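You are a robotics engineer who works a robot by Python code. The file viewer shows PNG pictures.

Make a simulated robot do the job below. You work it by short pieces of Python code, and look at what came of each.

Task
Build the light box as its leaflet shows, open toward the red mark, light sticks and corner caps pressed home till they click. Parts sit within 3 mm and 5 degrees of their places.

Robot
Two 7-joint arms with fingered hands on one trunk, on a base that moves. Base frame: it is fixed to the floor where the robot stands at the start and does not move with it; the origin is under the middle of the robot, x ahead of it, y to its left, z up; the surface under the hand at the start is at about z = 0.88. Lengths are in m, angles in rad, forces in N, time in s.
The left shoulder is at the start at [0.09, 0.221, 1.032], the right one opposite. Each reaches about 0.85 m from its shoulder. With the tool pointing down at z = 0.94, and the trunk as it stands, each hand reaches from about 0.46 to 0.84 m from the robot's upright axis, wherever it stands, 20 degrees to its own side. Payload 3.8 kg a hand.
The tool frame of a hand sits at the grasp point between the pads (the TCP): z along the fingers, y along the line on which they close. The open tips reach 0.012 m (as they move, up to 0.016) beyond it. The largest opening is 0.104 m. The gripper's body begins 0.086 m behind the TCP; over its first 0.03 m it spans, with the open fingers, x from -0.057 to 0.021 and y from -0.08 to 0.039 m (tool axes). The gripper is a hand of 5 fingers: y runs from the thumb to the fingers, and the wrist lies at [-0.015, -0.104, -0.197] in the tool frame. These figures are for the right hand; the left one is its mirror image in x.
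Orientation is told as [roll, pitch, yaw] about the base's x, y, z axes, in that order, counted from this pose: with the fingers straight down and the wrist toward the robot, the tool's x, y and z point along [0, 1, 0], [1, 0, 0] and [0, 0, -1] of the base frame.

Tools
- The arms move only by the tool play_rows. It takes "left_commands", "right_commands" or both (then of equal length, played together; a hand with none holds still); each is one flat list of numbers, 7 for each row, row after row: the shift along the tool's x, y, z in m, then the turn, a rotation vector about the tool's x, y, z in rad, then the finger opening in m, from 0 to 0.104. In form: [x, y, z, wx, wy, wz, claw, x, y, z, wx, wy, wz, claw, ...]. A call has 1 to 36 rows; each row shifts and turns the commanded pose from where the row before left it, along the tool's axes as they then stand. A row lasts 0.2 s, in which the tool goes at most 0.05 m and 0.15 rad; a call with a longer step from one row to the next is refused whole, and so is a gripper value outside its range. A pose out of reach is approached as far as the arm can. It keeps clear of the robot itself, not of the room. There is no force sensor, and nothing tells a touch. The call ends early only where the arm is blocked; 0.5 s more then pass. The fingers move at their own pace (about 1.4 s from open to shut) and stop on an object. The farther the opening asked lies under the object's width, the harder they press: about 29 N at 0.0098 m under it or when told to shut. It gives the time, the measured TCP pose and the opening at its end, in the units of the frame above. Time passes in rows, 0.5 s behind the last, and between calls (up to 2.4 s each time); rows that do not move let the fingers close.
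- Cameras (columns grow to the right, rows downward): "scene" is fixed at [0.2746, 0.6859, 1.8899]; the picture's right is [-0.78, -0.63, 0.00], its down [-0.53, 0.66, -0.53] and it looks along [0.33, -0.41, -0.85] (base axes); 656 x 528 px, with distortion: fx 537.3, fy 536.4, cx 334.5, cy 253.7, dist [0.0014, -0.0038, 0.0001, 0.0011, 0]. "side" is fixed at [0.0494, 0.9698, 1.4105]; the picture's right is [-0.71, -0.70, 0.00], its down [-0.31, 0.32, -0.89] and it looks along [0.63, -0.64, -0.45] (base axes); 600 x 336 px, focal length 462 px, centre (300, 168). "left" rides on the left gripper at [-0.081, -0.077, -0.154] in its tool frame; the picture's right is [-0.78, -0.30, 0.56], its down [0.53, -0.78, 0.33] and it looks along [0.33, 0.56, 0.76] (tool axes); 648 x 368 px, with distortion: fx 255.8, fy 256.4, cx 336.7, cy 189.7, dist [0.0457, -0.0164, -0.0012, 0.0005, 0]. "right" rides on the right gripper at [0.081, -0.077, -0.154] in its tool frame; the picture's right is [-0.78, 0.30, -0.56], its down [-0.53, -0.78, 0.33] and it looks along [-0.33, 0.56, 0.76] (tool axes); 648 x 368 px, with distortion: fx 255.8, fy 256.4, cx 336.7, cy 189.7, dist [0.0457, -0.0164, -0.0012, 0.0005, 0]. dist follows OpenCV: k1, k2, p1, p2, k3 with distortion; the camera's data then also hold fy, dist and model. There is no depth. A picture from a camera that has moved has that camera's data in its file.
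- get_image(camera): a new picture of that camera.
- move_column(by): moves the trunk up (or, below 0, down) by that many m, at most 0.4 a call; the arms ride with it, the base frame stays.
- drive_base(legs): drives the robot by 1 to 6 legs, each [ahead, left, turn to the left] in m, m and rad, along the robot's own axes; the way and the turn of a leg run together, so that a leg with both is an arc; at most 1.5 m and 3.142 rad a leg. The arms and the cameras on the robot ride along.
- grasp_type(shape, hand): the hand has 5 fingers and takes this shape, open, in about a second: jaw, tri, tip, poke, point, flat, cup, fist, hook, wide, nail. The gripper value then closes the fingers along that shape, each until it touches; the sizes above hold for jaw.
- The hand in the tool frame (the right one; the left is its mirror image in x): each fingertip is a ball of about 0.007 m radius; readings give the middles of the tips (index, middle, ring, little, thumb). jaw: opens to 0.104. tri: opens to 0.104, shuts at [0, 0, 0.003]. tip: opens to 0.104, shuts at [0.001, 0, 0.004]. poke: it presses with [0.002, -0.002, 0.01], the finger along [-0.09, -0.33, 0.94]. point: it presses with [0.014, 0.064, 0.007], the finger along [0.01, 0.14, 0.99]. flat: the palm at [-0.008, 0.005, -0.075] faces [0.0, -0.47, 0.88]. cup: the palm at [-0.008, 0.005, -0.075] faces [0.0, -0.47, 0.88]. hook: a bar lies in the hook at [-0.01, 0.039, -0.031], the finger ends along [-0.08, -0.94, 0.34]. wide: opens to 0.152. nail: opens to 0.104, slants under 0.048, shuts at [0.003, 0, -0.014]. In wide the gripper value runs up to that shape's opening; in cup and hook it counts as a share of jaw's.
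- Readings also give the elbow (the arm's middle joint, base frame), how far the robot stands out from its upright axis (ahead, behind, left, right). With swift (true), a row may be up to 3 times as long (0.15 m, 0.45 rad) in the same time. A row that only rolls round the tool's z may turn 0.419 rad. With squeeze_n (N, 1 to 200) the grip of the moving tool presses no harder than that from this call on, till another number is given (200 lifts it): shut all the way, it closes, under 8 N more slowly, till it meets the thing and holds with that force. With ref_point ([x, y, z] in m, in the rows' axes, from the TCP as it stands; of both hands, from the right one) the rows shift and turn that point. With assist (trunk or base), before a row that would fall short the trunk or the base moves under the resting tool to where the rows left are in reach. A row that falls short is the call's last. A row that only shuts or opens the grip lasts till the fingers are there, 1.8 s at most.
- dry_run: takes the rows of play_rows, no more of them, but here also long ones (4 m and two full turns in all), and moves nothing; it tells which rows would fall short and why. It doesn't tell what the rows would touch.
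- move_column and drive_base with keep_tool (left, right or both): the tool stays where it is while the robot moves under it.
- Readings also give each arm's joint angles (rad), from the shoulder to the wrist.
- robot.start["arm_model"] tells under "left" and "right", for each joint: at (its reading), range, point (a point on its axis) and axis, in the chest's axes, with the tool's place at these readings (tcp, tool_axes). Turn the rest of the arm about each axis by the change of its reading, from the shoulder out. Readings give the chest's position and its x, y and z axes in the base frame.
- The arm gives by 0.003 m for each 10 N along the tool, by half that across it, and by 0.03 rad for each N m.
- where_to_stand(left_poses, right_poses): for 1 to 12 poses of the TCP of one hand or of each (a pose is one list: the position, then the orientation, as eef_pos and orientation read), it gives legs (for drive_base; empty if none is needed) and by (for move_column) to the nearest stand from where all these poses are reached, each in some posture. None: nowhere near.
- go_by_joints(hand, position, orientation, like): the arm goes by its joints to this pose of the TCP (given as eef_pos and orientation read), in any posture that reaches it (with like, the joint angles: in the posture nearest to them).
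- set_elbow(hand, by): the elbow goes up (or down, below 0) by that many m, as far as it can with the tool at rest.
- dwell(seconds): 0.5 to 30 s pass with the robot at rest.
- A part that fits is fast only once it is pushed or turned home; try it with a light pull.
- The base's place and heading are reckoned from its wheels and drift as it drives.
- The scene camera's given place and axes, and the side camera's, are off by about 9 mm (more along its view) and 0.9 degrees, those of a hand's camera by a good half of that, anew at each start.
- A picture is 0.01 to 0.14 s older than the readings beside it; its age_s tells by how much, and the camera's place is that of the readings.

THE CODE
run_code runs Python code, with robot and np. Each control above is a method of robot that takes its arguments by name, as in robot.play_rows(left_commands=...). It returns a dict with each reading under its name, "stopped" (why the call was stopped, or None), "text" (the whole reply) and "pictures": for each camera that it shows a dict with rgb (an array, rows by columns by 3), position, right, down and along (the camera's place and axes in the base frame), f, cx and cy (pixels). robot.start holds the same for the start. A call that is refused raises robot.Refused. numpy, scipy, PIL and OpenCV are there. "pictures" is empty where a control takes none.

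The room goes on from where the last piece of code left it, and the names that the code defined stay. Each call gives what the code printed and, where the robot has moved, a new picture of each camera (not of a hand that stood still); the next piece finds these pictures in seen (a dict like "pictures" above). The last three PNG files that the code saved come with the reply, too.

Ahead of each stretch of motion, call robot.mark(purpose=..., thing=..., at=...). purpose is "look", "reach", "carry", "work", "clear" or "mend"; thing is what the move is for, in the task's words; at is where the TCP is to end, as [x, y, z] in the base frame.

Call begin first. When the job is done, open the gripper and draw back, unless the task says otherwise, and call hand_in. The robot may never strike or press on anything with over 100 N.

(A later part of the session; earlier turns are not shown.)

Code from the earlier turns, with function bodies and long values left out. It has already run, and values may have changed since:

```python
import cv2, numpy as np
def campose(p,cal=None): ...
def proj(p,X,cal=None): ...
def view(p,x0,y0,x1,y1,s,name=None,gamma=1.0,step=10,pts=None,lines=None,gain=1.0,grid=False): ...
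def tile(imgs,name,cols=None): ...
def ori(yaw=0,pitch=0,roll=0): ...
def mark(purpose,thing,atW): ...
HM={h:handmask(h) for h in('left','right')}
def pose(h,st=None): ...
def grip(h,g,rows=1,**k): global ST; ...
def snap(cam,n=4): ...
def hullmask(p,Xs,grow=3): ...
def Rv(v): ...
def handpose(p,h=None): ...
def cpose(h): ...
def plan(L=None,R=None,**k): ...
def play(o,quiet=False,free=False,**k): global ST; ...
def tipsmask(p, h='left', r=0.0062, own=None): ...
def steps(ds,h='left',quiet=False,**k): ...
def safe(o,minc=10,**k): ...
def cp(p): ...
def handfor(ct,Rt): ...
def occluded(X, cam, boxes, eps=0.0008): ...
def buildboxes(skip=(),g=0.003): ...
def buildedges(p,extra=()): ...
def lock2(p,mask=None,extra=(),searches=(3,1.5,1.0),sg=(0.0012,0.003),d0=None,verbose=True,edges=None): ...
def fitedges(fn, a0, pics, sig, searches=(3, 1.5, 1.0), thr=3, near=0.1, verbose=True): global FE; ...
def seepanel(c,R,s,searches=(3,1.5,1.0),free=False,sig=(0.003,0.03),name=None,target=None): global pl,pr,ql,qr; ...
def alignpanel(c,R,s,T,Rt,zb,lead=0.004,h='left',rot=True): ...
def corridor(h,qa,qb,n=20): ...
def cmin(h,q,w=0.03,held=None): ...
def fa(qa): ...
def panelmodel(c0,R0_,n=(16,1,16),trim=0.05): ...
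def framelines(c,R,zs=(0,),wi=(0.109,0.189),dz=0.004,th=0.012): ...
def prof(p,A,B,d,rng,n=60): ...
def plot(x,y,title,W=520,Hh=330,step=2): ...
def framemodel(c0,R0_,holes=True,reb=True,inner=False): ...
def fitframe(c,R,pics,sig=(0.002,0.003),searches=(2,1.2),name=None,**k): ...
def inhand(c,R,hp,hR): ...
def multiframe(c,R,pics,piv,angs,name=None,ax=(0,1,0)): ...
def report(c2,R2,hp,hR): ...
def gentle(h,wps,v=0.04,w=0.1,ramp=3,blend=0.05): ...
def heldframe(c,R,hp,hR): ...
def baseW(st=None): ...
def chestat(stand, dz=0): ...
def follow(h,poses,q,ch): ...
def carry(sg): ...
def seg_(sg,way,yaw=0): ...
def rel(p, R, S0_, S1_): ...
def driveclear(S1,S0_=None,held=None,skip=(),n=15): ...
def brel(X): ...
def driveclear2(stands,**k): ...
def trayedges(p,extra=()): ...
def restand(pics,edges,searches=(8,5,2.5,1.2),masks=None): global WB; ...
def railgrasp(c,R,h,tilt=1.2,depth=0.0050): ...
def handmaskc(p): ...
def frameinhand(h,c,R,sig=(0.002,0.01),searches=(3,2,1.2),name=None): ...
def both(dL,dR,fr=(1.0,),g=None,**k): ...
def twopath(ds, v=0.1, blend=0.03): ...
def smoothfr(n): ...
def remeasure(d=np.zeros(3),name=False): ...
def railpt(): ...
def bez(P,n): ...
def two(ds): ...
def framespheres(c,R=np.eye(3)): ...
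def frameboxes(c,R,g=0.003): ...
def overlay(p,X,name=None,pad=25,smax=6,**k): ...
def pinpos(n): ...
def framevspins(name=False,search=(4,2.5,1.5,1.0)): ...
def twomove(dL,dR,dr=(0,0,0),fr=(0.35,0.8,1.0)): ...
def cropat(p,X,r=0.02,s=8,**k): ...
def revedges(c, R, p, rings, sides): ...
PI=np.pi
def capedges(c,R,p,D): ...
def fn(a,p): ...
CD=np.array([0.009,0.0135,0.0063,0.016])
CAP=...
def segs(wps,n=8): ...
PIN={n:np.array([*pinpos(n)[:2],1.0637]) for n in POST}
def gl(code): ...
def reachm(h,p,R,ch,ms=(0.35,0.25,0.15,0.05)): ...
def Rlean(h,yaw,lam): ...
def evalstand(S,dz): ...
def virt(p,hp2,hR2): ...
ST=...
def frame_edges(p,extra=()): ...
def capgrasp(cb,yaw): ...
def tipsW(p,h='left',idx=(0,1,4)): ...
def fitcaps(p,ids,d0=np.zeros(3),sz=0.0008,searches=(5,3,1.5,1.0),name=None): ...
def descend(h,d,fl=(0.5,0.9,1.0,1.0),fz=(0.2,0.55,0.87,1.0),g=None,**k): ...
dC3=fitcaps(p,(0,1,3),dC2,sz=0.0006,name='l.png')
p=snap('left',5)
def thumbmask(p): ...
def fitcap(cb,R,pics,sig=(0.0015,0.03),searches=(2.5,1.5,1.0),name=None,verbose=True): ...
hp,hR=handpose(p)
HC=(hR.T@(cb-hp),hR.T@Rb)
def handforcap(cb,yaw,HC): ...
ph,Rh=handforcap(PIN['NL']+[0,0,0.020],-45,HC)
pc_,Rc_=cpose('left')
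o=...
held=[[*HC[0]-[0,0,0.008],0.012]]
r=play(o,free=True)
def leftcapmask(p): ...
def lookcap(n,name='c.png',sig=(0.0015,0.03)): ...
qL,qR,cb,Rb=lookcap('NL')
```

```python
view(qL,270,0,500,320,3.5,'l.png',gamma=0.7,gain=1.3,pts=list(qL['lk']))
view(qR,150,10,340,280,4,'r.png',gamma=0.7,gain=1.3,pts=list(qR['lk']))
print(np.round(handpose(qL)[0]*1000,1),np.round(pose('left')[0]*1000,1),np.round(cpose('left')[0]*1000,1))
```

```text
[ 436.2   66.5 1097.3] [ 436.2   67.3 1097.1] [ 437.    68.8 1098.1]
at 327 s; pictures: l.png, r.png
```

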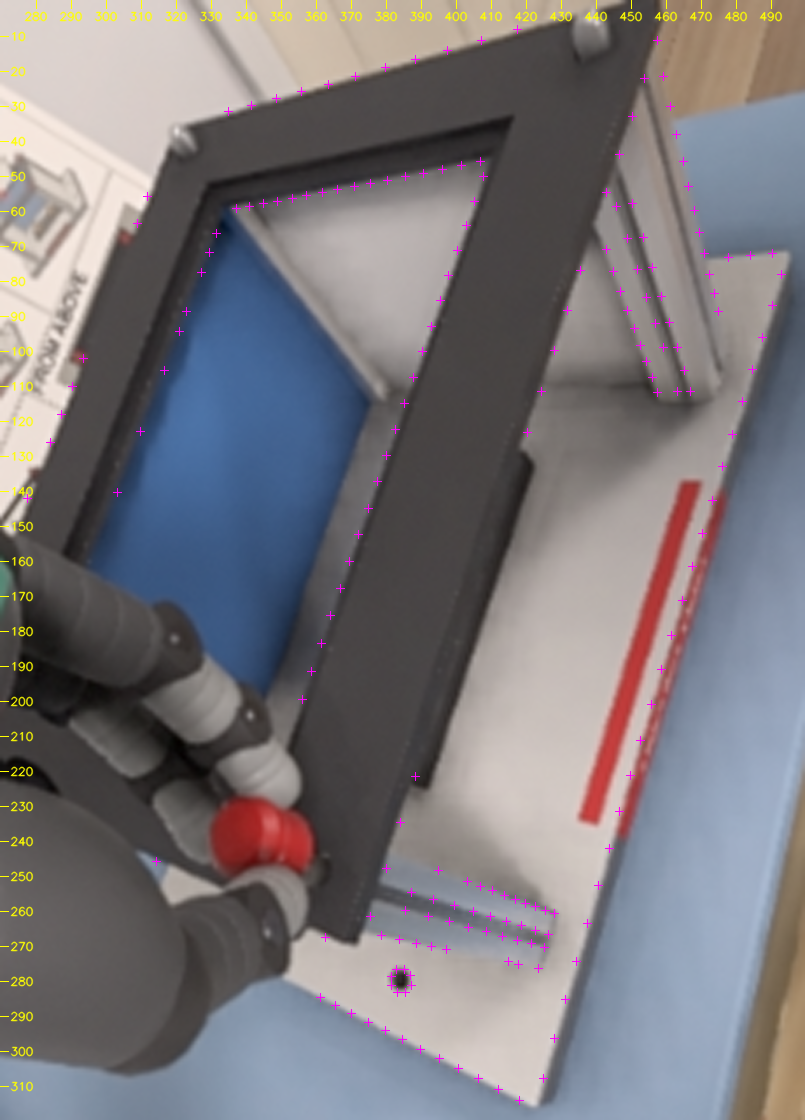

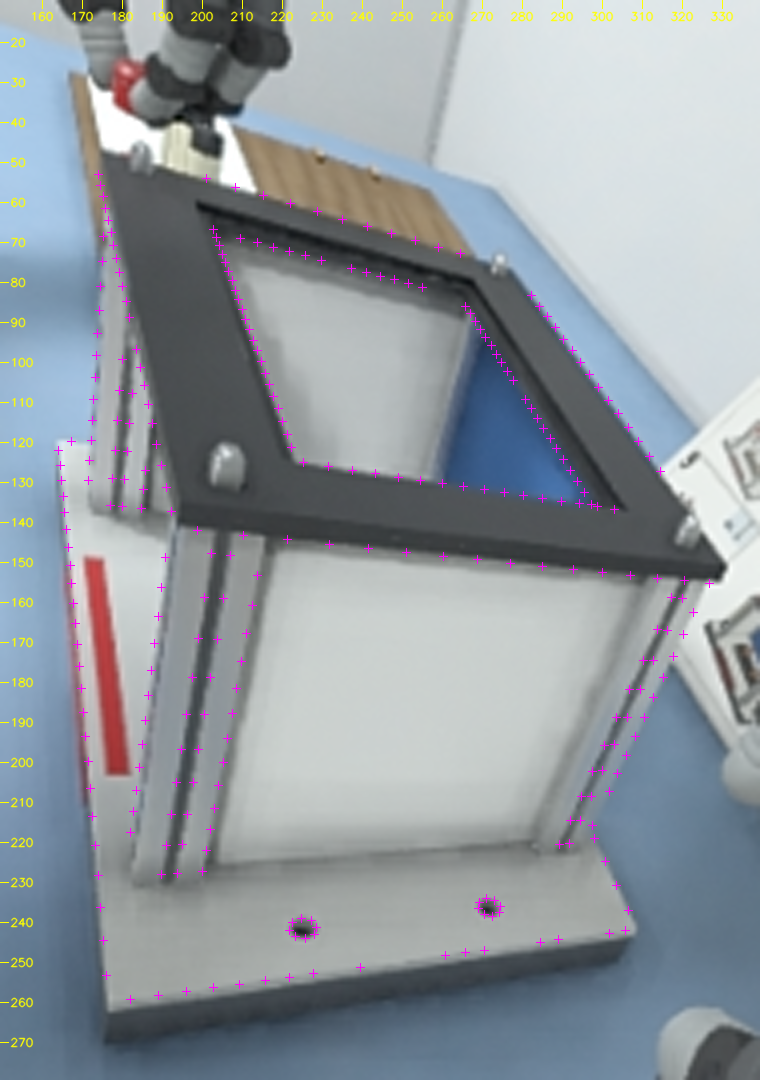

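```python
def fingermask(q,hq,h='left',cap=None,extra=0.0):
    # mask in picture q of the fingers of hand h (pose from picture hq) that stand in front of the point cap
    hp,hR=handpose(hq); T=np.array(ST[h+'_fingertips']); m=np.zeros(q['rgb'].shape[:2],np.uint8); cam=campose(q)[1]
    for i,s in((0,1),(1,1),(4,-1)):
        t=T[i]
        if cap is not None and np.linalg.norm(hp+hR@t-cam)>np.linalg.norm(cap-cam)+0.002: continue
        for c,r in((t,0.0076),(t+[0,s*0.005,-0.007],0.0085),(t+[0,s*0.010,-0.014],0.009),(t+[0,s*0.016,-0.026],0.011)):
            X=hp+hR@c; uv=proj(q,np.array([X]))[0]; rr=np.linalg.norm(proj(q,np.array([X+campose(q)[0][:,0]*(r+extra)]))[0]-uv) if False else (r+extra)/np.linalg.norm(cam-X)*290
            cv2.circle(m,(int(round(uv[0]*16)),int(round(uv[1]*16))),int(rr*16),1,-1,shift=4)
    return m>0
qR['mask']=fingermask(qR,qL,cap=cb+[0,0,0.008])
c2,R2=fitcap(cb,Rb,[qL,qR],sig=(0.002,0.02),name='c.png'); print(np.round((c2-PIN['NL'])*1000,1),np.round(np.degrees(R2[:2,2]),1))
hp,hR=handpose(qL); print('in tool',np.round((c2-hp)@hR*1000,1)); print(np.round(np.array(ST['left_fingertips'])[[0,1,4]]*1000,1).tolist())
view(qR,165,10,205,58,18,'r.png',gamma=0.7,gain=1.0,pts=list(capedges(c2,R2,qR,CD)[0]),step=5)
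```

```text
fit [ 439.5   64.7 1082.2   22.2   -8.4] sd [ 0.1  0.2  0.1 11.6 10.3] n [32, 23] med [0.31, 0.45]
[ 0.6 -2.4 18.5] [-0.5 -1.6]
in tool [ 1.   3.6 15.1]
[[-7.8, 12.8, 4.0], [8.8, 10.7, 3.0], [-0.1, -12.2, 2.0]]
at 327 s; pictures: c.png, r.png
```

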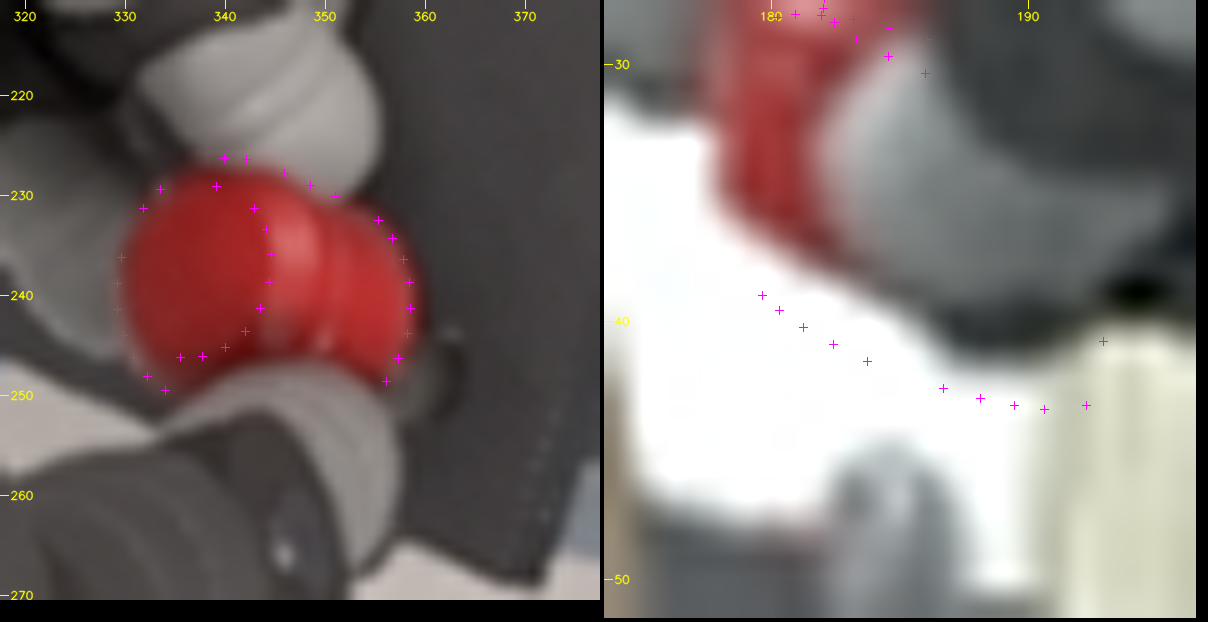

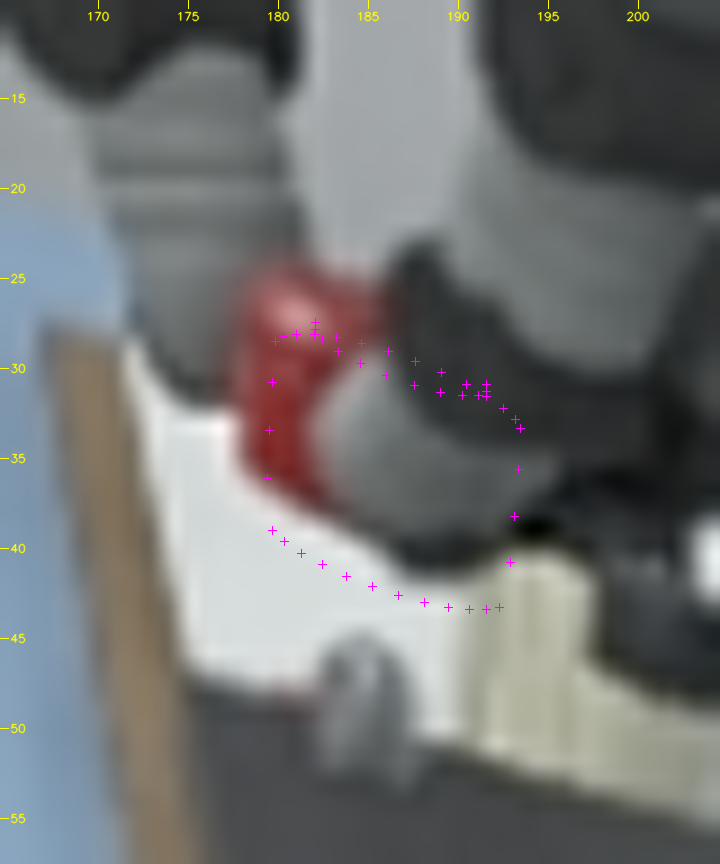

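```python
los=campose(qL)[1]-c2; los/=los[2]
for dz in(0.0025,0.0035):
    c3,R3=fitcap(c2+los*dz,Rb,[qL,qR],sig=(0.002,0.02),searches=(1.5,1.0),name='c.png'); print(np.round((c3-PIN['NL'])*1000,1),np.round(np.degrees(R3[:2,2]),1),'in tool',np.round((c3-hp)@hR*1000,1))
view(qR,165,10,205,58,18,'r.png',gamma=0.7,gain=1.0,pts=list(capedges(c3,R3,qR,CD)[0]),step=5)
```

```text
fit [ 438.2   64.9 1084.2   32.8   -3.4] sd [ 0.1  0.2  0.1 11.6 10.7] n [29, 27] med [0.24, 0.36]
[-0.6 -2.2 20.5] [-0.2 -2.2] in tool [ 0.3  2.6 13.1]
fit [ 437.7   64.9 1085.1   36.4  -15.2] sd [ 0.2  0.2  0.1 11.8 10.5] n [30, 23] med [0.27, 0.26]
[-1.2 -2.2 21.4] [-0.9 -2.4] in tool [-0.1  2.2 12.2]
at 327 s; pictures: c.png, r.png
```

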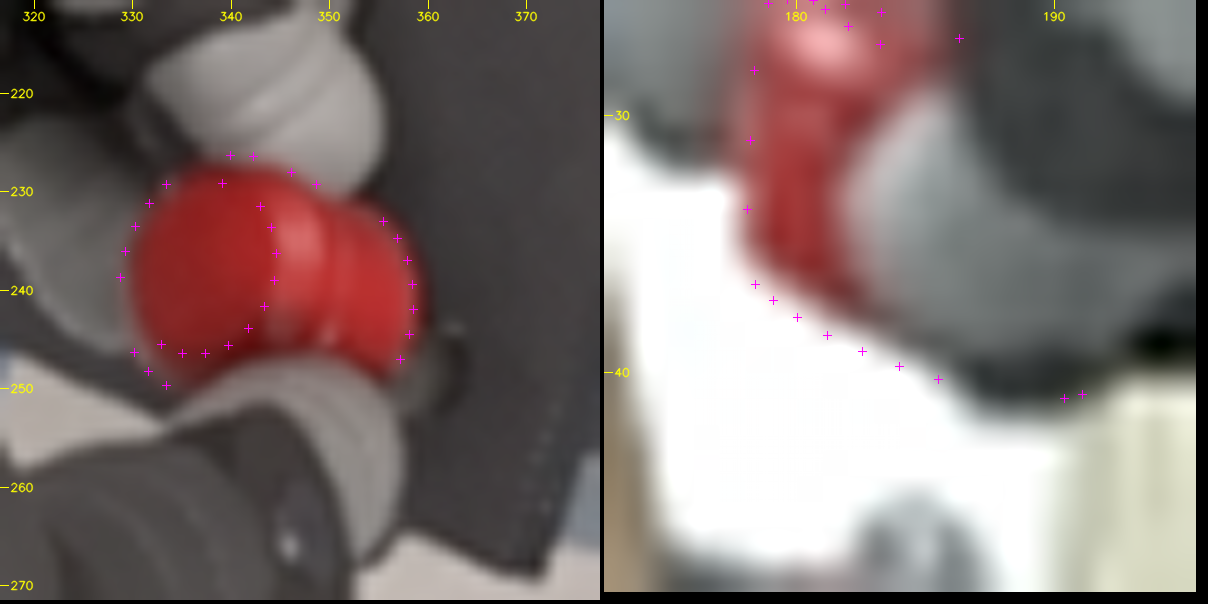

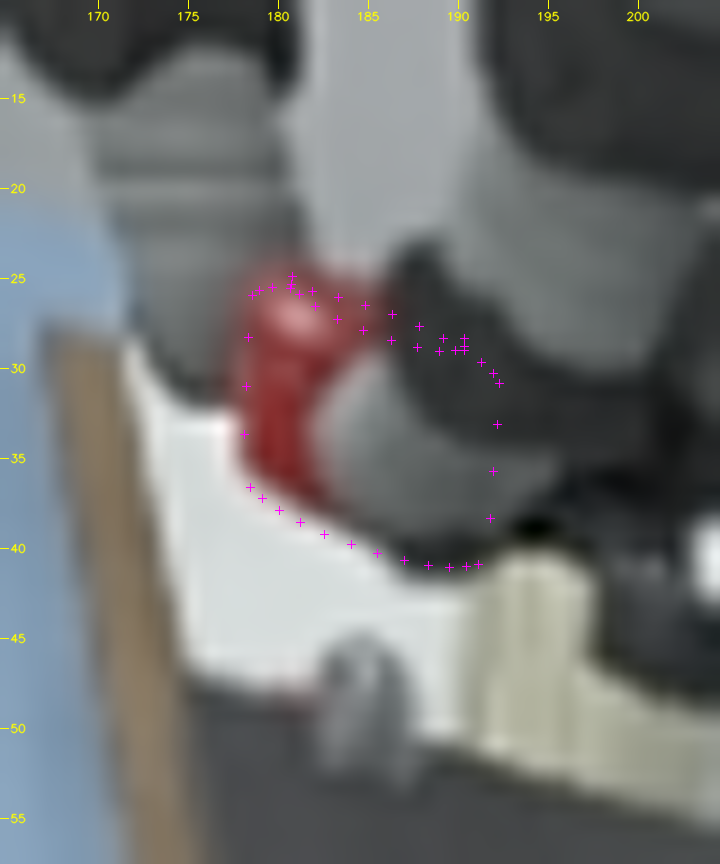

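```python
HC=(np.array([-0.0003,0.002,0.0118]),hR.T@Rv([0.02,-0.008,0])@Rb)
r=descend('left',(0.0011,0.0023,-0.0095),fl=(0.7,1.0,1.0),fz=(0.3,0.75,1.0))
qL,qR,cb,Rb=lookcap('NL')
```

```text
left miss mm [-1.3 -2.  -1.5] deg [ 0.21 -0.01  0.23] w 11.1 q [ 1.24  0.59 -0.86  2.21  1.14 -1.62  0.57] t 328.3
left lock n 197 / 284 med 0.22 d [-0.7 -0.8  0.2 -0.5  0.7 -1.4]
right lock n 297 / 313 med 0.16 d [-0.7 -0.9 -1.8  0.6 -1.1  0.2]
cap base - pin (from held pose) [-0.  -0.3 11.9] tilt [-0.4 -1.5]
at 328 s; pictures: scene, left, side, c.png
```

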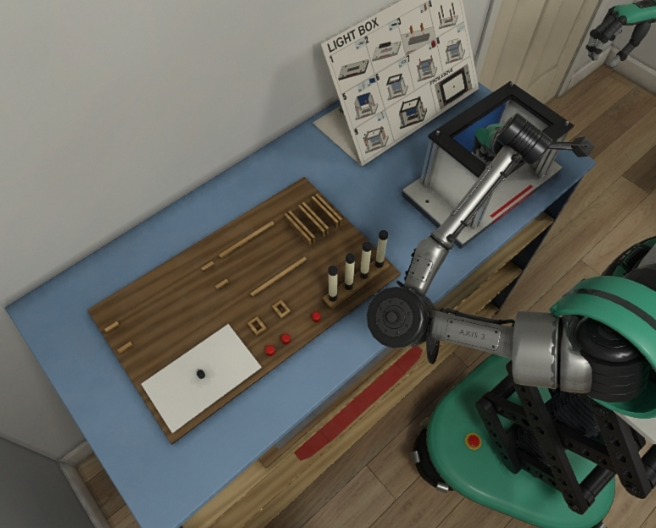

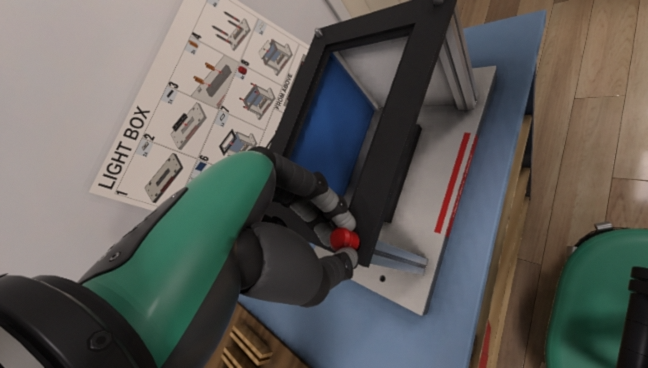

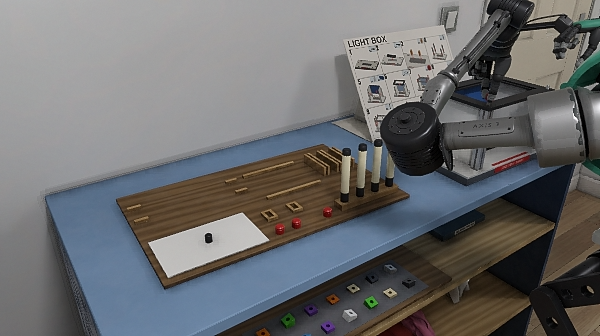

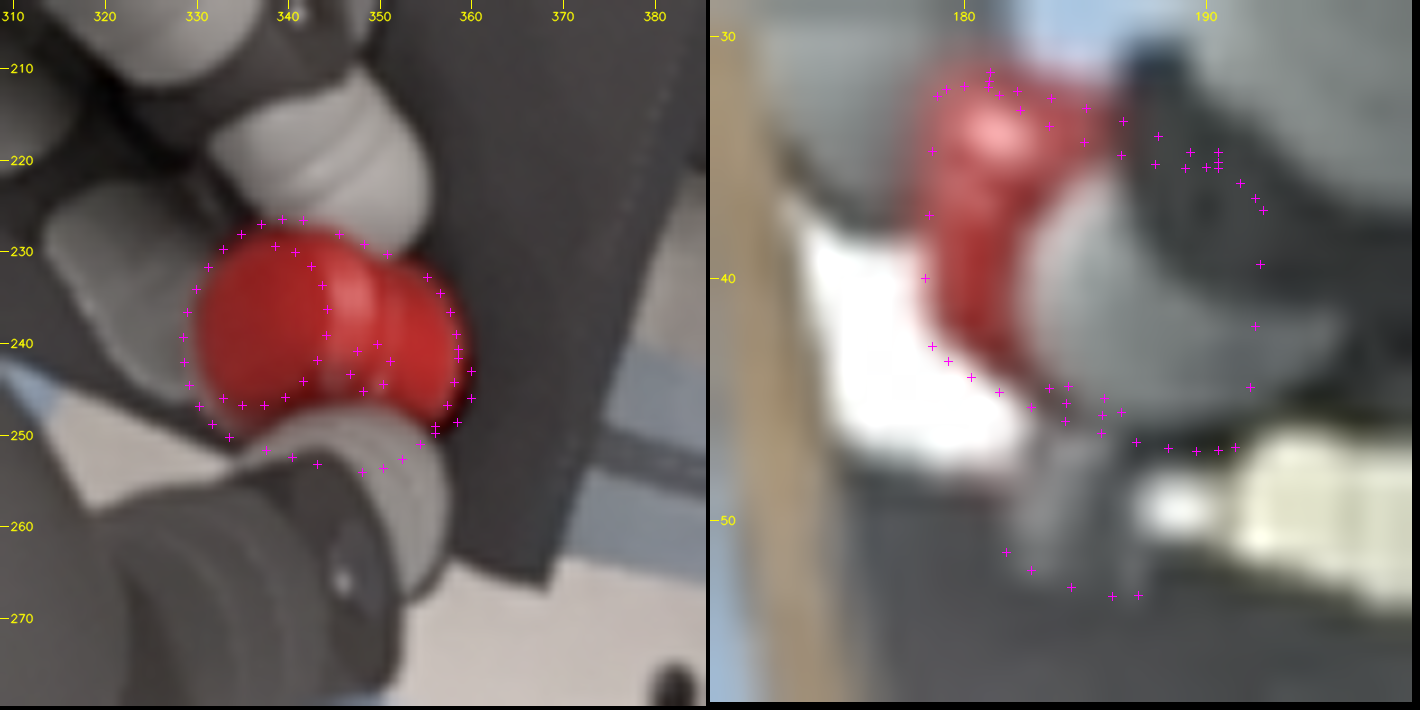

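```python
r=descend('left',(-0.0002,0.0002,-0.008),fl=(1,1,1),fz=(0.3,0.7,1.0))
qL,qR,cb,Rb=lookcap('NL')
```

```text
left miss mm [-0.3 -2.7 -1.5] deg [ 0.21 -0.01  0.23] w 11.1 q [ 1.22  0.6  -0.86  2.22  1.13 -1.61  0.56] t 329.2
left lock n 192 / 284 med 0.25 d [ 1.3 -0.9 -0.5  0.1  1.3 -3.5]
right lock n 291 / 313 med 0.19 d [-0.6 -0.8 -1.5  0.2  0.2 -1.1]
cap base - pin (from held pose) [-0.3  0.4  4. ] tilt [-0.3 -1.6]
at 329 s; pictures: scene, left, side, c.png
```

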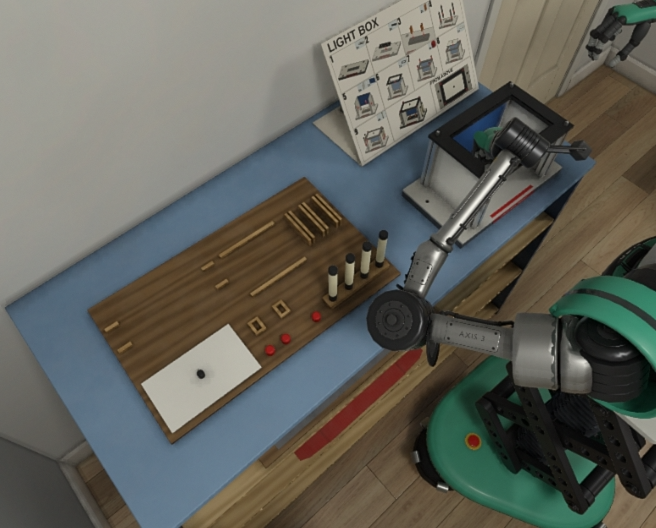

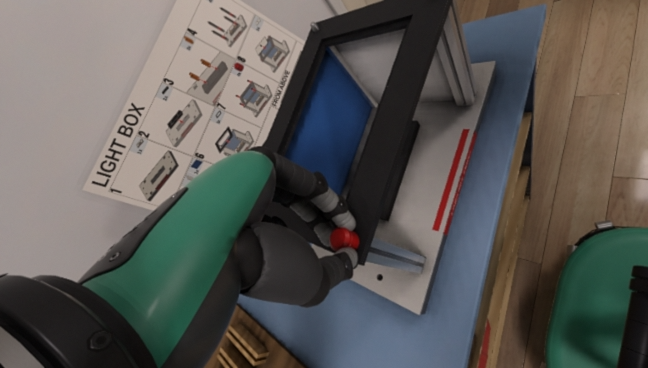

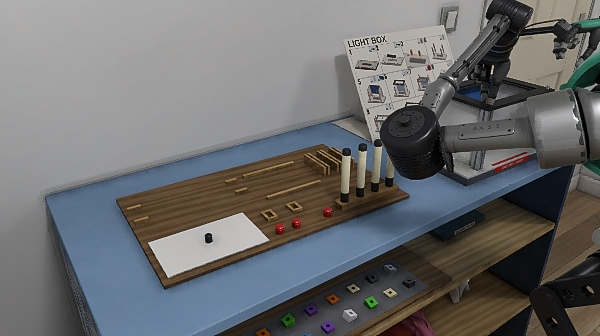

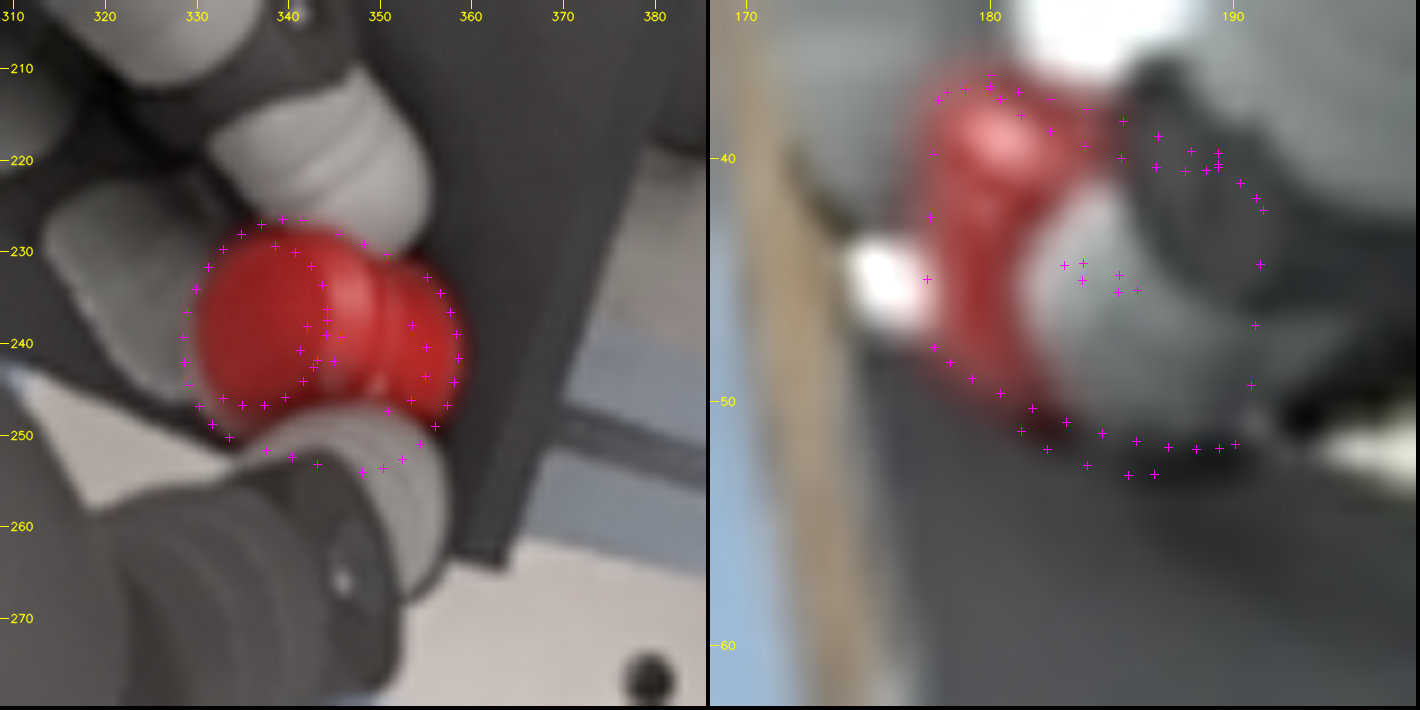

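```python
mark('work','red corner cap',cpose('left')[0]-[0,0,0.007])
r=descend('left',(0,0,-0.004),fl=(1,1),fz=(0.5,1.0))
qL,qR,cb,Rb=lookcap('NL'); print(np.round(np.array(ST['left_fingertips'])[[0,1,4]]*1000,1).tolist())
```

```text
left miss mm [-0.2 -2.5 -0.2] deg [ 0.13 -0.1   0.23] w 10.6 q [ 1.21  0.61 -0.87  2.22  1.12 -1.6   0.56] t 329.8
left lock n 196 / 284 med 0.27 d [ 1.2 -0.7  1.1  1.   5.  -1. ]
right lock n 286 / 313 med 0.19 d [-0.5 -0.9 -0.9 -0.1  2.3 -2.4]
cap base - pin (from held pose) [-0.2  0.7  1.3] tilt [-0.3 -1.4]
[[-7.8, 12.8, 4.0], [8.9, 9.6, 4.0], [-0.1, -12.2, 2.0]]
at 330 s; pictures: scene, side, c.png
```

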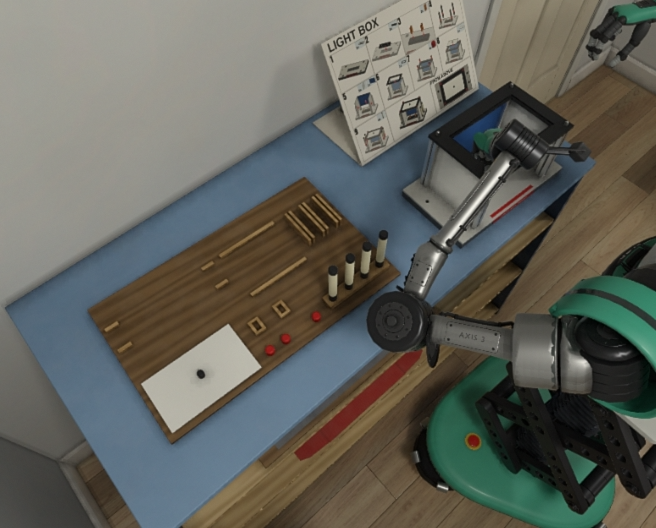

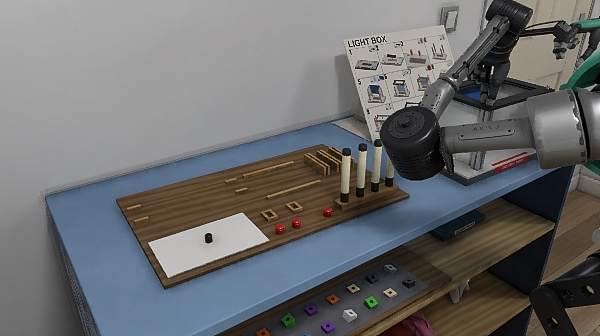

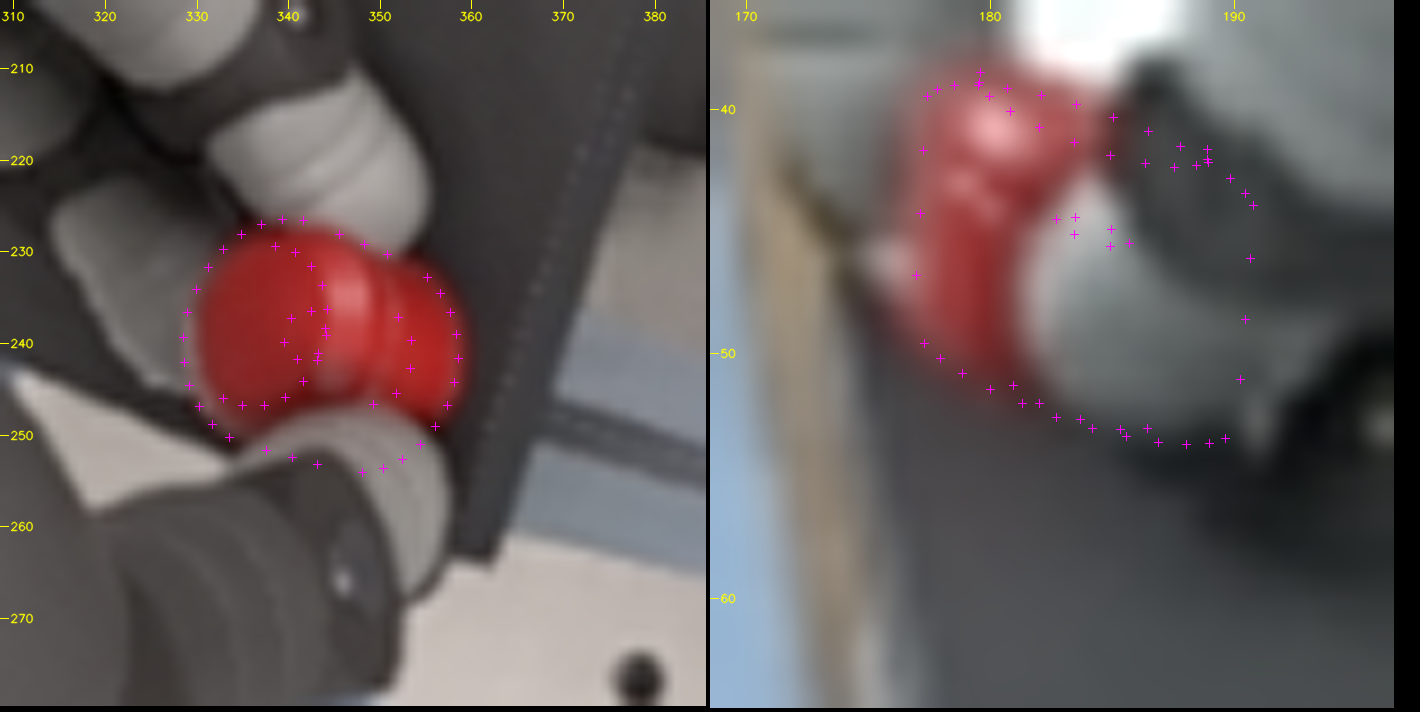

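```python
steps([(0,0,0.0012,0.021),(0,0,0.0036,0.021)],'left')
def capheight(n,name='c.png',z0=0.001,cams=('left','right')):
    ps_=[]
    cb0=PIN[n]+[0,0,z0]; ex_=[(cb0+[0,0,0.008],np.eye(3),np.array([0.024,0.024,0.02]))]
    ql_=lock2(*(lambda p:(p,handmaskc(p)))(snap('left',6)),ex_,searches=(3,2,1.2)); qr_=lock2(*(lambda p:(p,handmaskc(p)))(snap('right',6)),ex_,searches=(3,2,1.2))
    ql_['mask']=thumbmask(ql_); qr_['mask']=fingermask(qr_,ql_,cap=cb0+[0,0,0.008])
    for q in(ql_,qr_):
        if q['cam'] in cams:
            c,R=fitcap(cb0,np.eye(3),[q],sig=((0.0003,0.0003,0.003),0.005),searches=(2,1.2),verbose=False); print(q['cam'],'cap base - pin',np.round((c-PIN[n])*1000,2),'n',len(FE['ob'][0][1]),'med %.2f'%np.median(np.abs(FE['es'][0]))); ps_.append((q,c,R))
    ims=[]
    for q,c,R in ps_:
        uv=proj(q,np.array([c+[0,0,0.008]]))[0]; w=0.026/np.linalg.norm(campose(q)[1]-c)*(256 if q['cam']=='left' else 330)
        ims.append(view(q,uv[0]-w,uv[1]-w,uv[0]+w,uv[1]+w,350/w,gamma=0.7,gain=1.2,pts=list(capedges(c,R,q,CD)[0])))
    tile(ims,name); print('hand z %.1f'%((handpose(ql_)[0][2]-PIN[n][2])*1000),'cmd z %.1f'%((cpose('left')[0][2]-PIN[n][2])*1000),'xy',np.round((handpose(ql_)[0]-PIN[n])[:2]*1000,1))
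    return ql_,qr_
qL,qR=capheight('NL'); QR0=qR
```

```text
steps read [0.6 0.5 4.5] off [ 0.4 -1.9 -0.5] [ 0.21 -0.01  0.23] w 0.0177
left lock n 197 / 287 med 0.26 d [-0.1 -1.4 -0.6  1.   0.4 -3. ]
right lock n 295 / 313 med 0.17 d [-0.5 -0.8 -1.7  0.3 -0.8  0.4]
left cap base - pin [0.16 0.3  0.36] n 34 med 0.33
right cap base - pin [ 0.02 -0.02  1.55] n 30 med 0.38
hand z 17.0 cmd z 17.7 xy [-1.2  2. ]
at 331 s; pictures: scene, left, side, c.png
```

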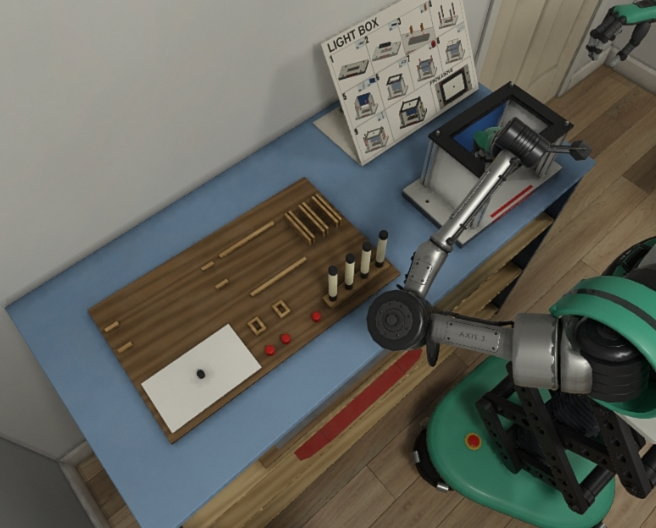

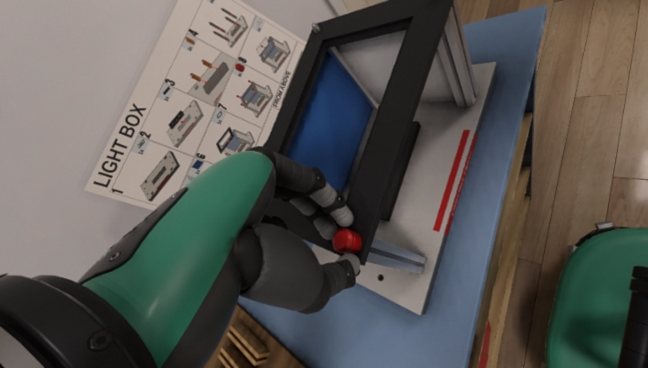

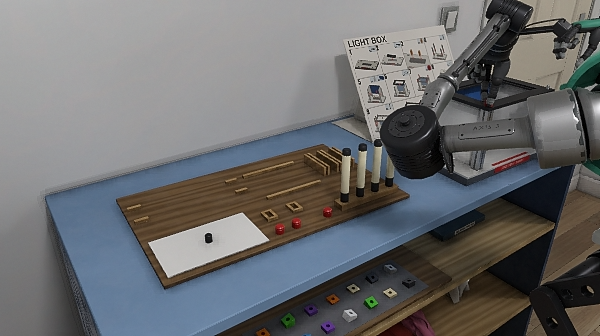

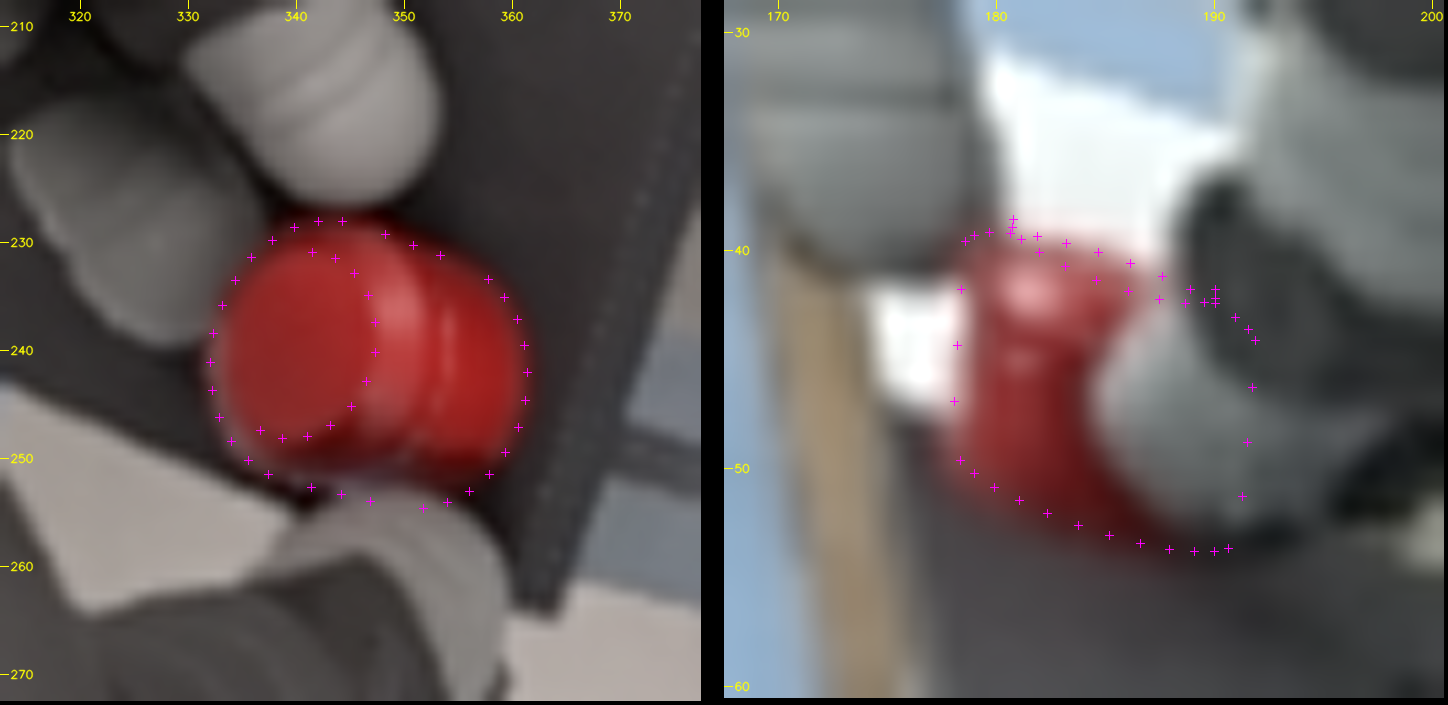

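```python
steps([(0,0,-0.0007)],'left')
grip('left',0.0,squeeze_n=14)
qL,qR=capheight('NL'); QR1=qR
steps([(0,0,-0.002),(0,0,-0.0025),(0,0,0)],'left')
qL,qR=capheight('NL'); QR2=qR; print(np.round(np.array(ST['left_fingertips'])[[0,1,4]]*1000,1).tolist())
tile([view(q,170,32,200,60,16,gamma=0.7,step=5) for q in(QR0,QR1,QR2)],'cmp.png')
```

```text
steps read [-0.5 -0.3 -1.1] off [-0.1 -2.3 -0.9] [ 0.21 -0.01  0.23] w 0.0222
grip 0.0098 [[-0.0083, 0.0116, 0.0034], [0.0088, 0.012, 0.0033], [0.0251, -0.0072, -0.0594], [0.0358, -0.0082, -0.0655], [-0.0003, -0.0126, 0.0028]] None
left lock n 196 / 287 med 0.28 d [ 0.1 -2.5  0.9  2.8  4.1 -2.6]
right lock n 290 / 313 med 0.22 d [-0.6 -1.  -1.6  0.5  0.5 -1.2]
left cap base - pin [0.14 0.4  0.36] n 31 med 0.37
right cap base - pin [ 0.1  -0.    0.55] n 26 med 0.39
hand z 16.7 cmd z 17.0 xy [-1.4  1.5]
steps read [-0.7  0.7 -0.9] off [-0.7 -1.9  2.7] [-0.03 -0.1   0.17] w 0.0111
left lock n 199 / 287 med 0.26 d [-0.  -0.9  0.4 -0.3  1.4 -0.6]
right lock n 291 / 313 med 0.16 d [-0.6 -0.9 -1.5  0.2  0.2 -0.8]
left cap base - pin [ 0.21  0.4  -0.01] n 26 med 0.35
right cap base - pin [-0.02 -0.01  0.39] n 22 med 0.37
hand z 14.6 cmd z 12.5 xy [-1.8  1.6]
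[[-8.7, 11.7, 4.5], [8.8, 12.0, 3.3], [-0.7, -12.1, 2.1]]
at 334 s; pictures: scene, left, side, c.png, cmp.png
```

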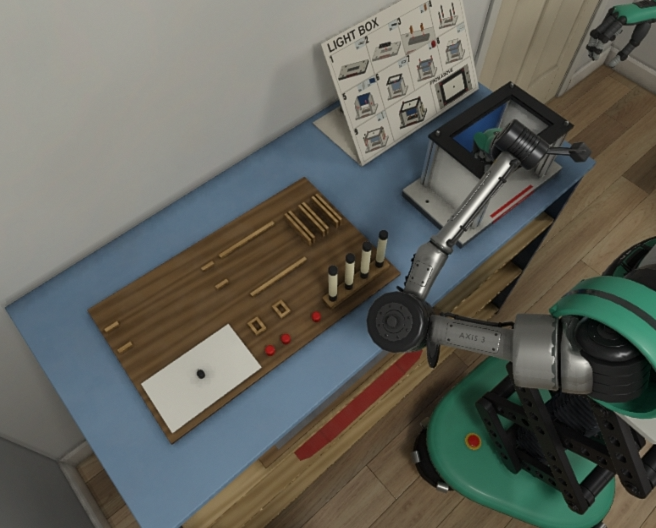

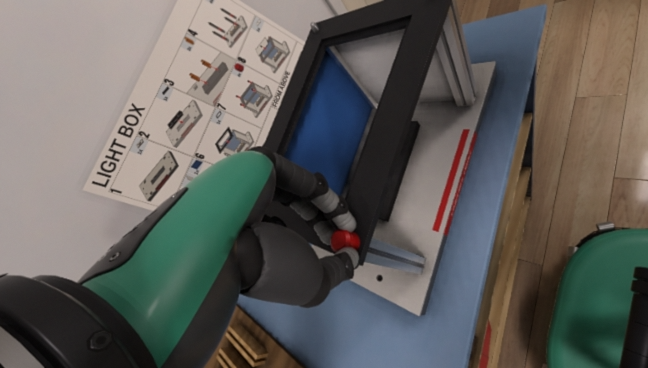

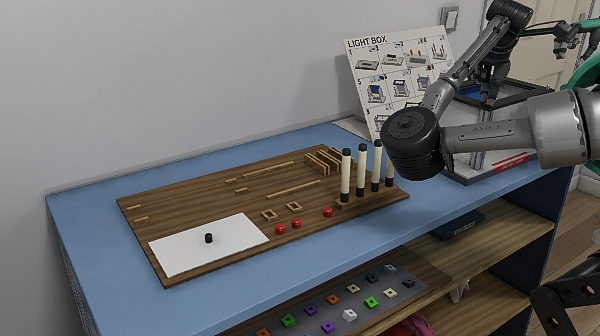

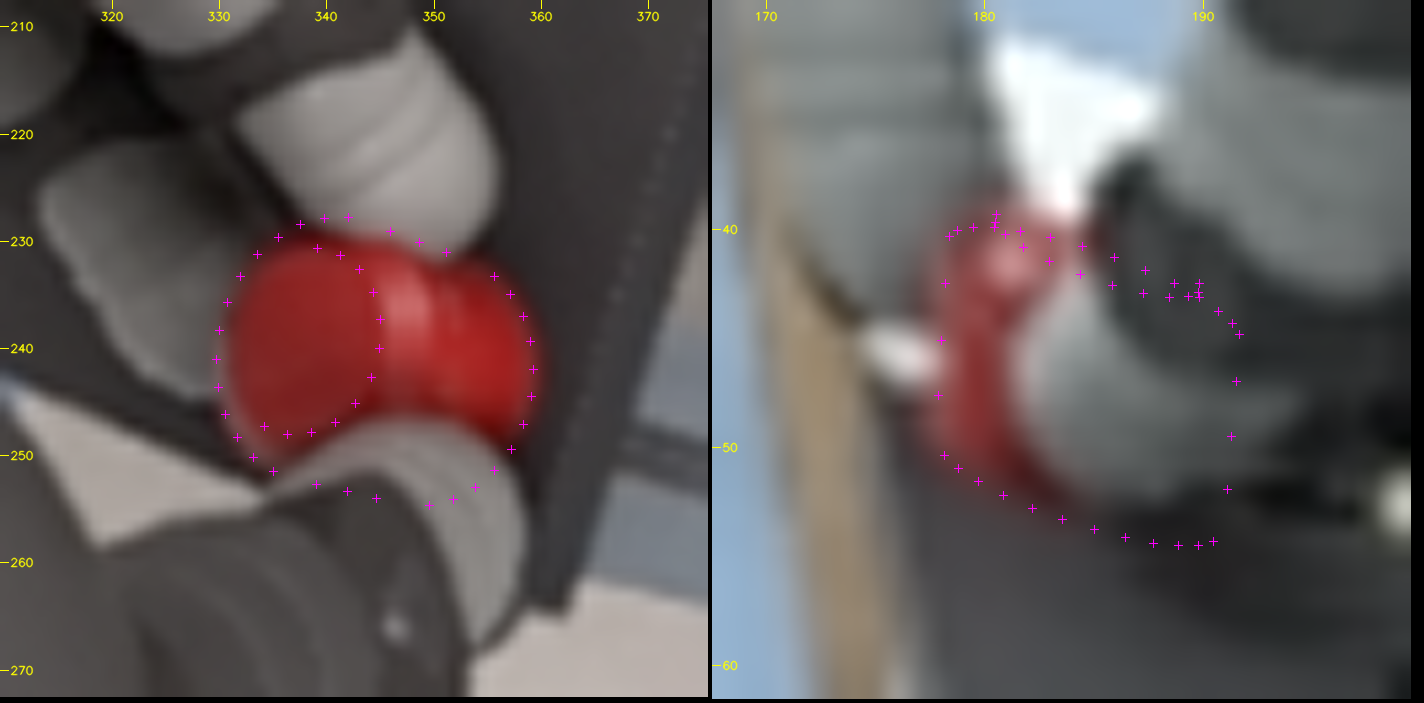

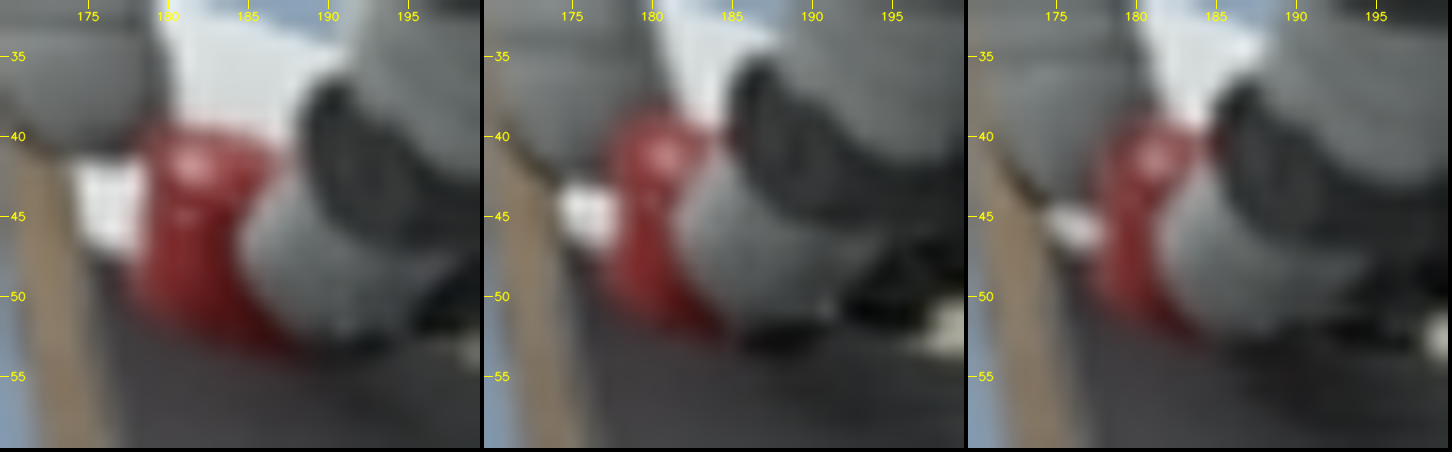

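```python
steps([(0,0,0.003),(0,0,0.0025),(0,0,0)],'left')
qL,qR=capheight('NL'); QR3=qR; print(np.round(np.array(ST['left_fingertips'])[[0,1,4]]*1000,1).tolist())
tile([view(q,170,32,200,60,16,gamma=0.7,step=5) for q in(QR1,QR2,QR3)],'cmp.png')
```

```text
steps read [ 0.8 -0.3  0.2] off [ 0.1 -2.2 -2.6] [0.17 0.03 0.17] w 0.011
left lock n 192 / 287 med 0.26 d [ 1.  -2.2  0.1  3.2  1.7 -1.1]
right lock n 290 / 313 med 0.17 d [-0.6 -0.9 -1.7  0.2 -0.5 -0.5]
left cap base - pin [0.12 0.41 0.78] n 27 med 0.58
right cap base - pin [ 0.02 -0.    0.37] n 25 med 0.42
hand z 16.3 cmd z 18.0 xy [-1.3  1.5]
[[-7.9, 12.2, 4.3], [8.8, 12.0, 3.3], [0.3, -12.1, 2.7]]
at 335 s; pictures: scene, side, c.png, cmp.png
```

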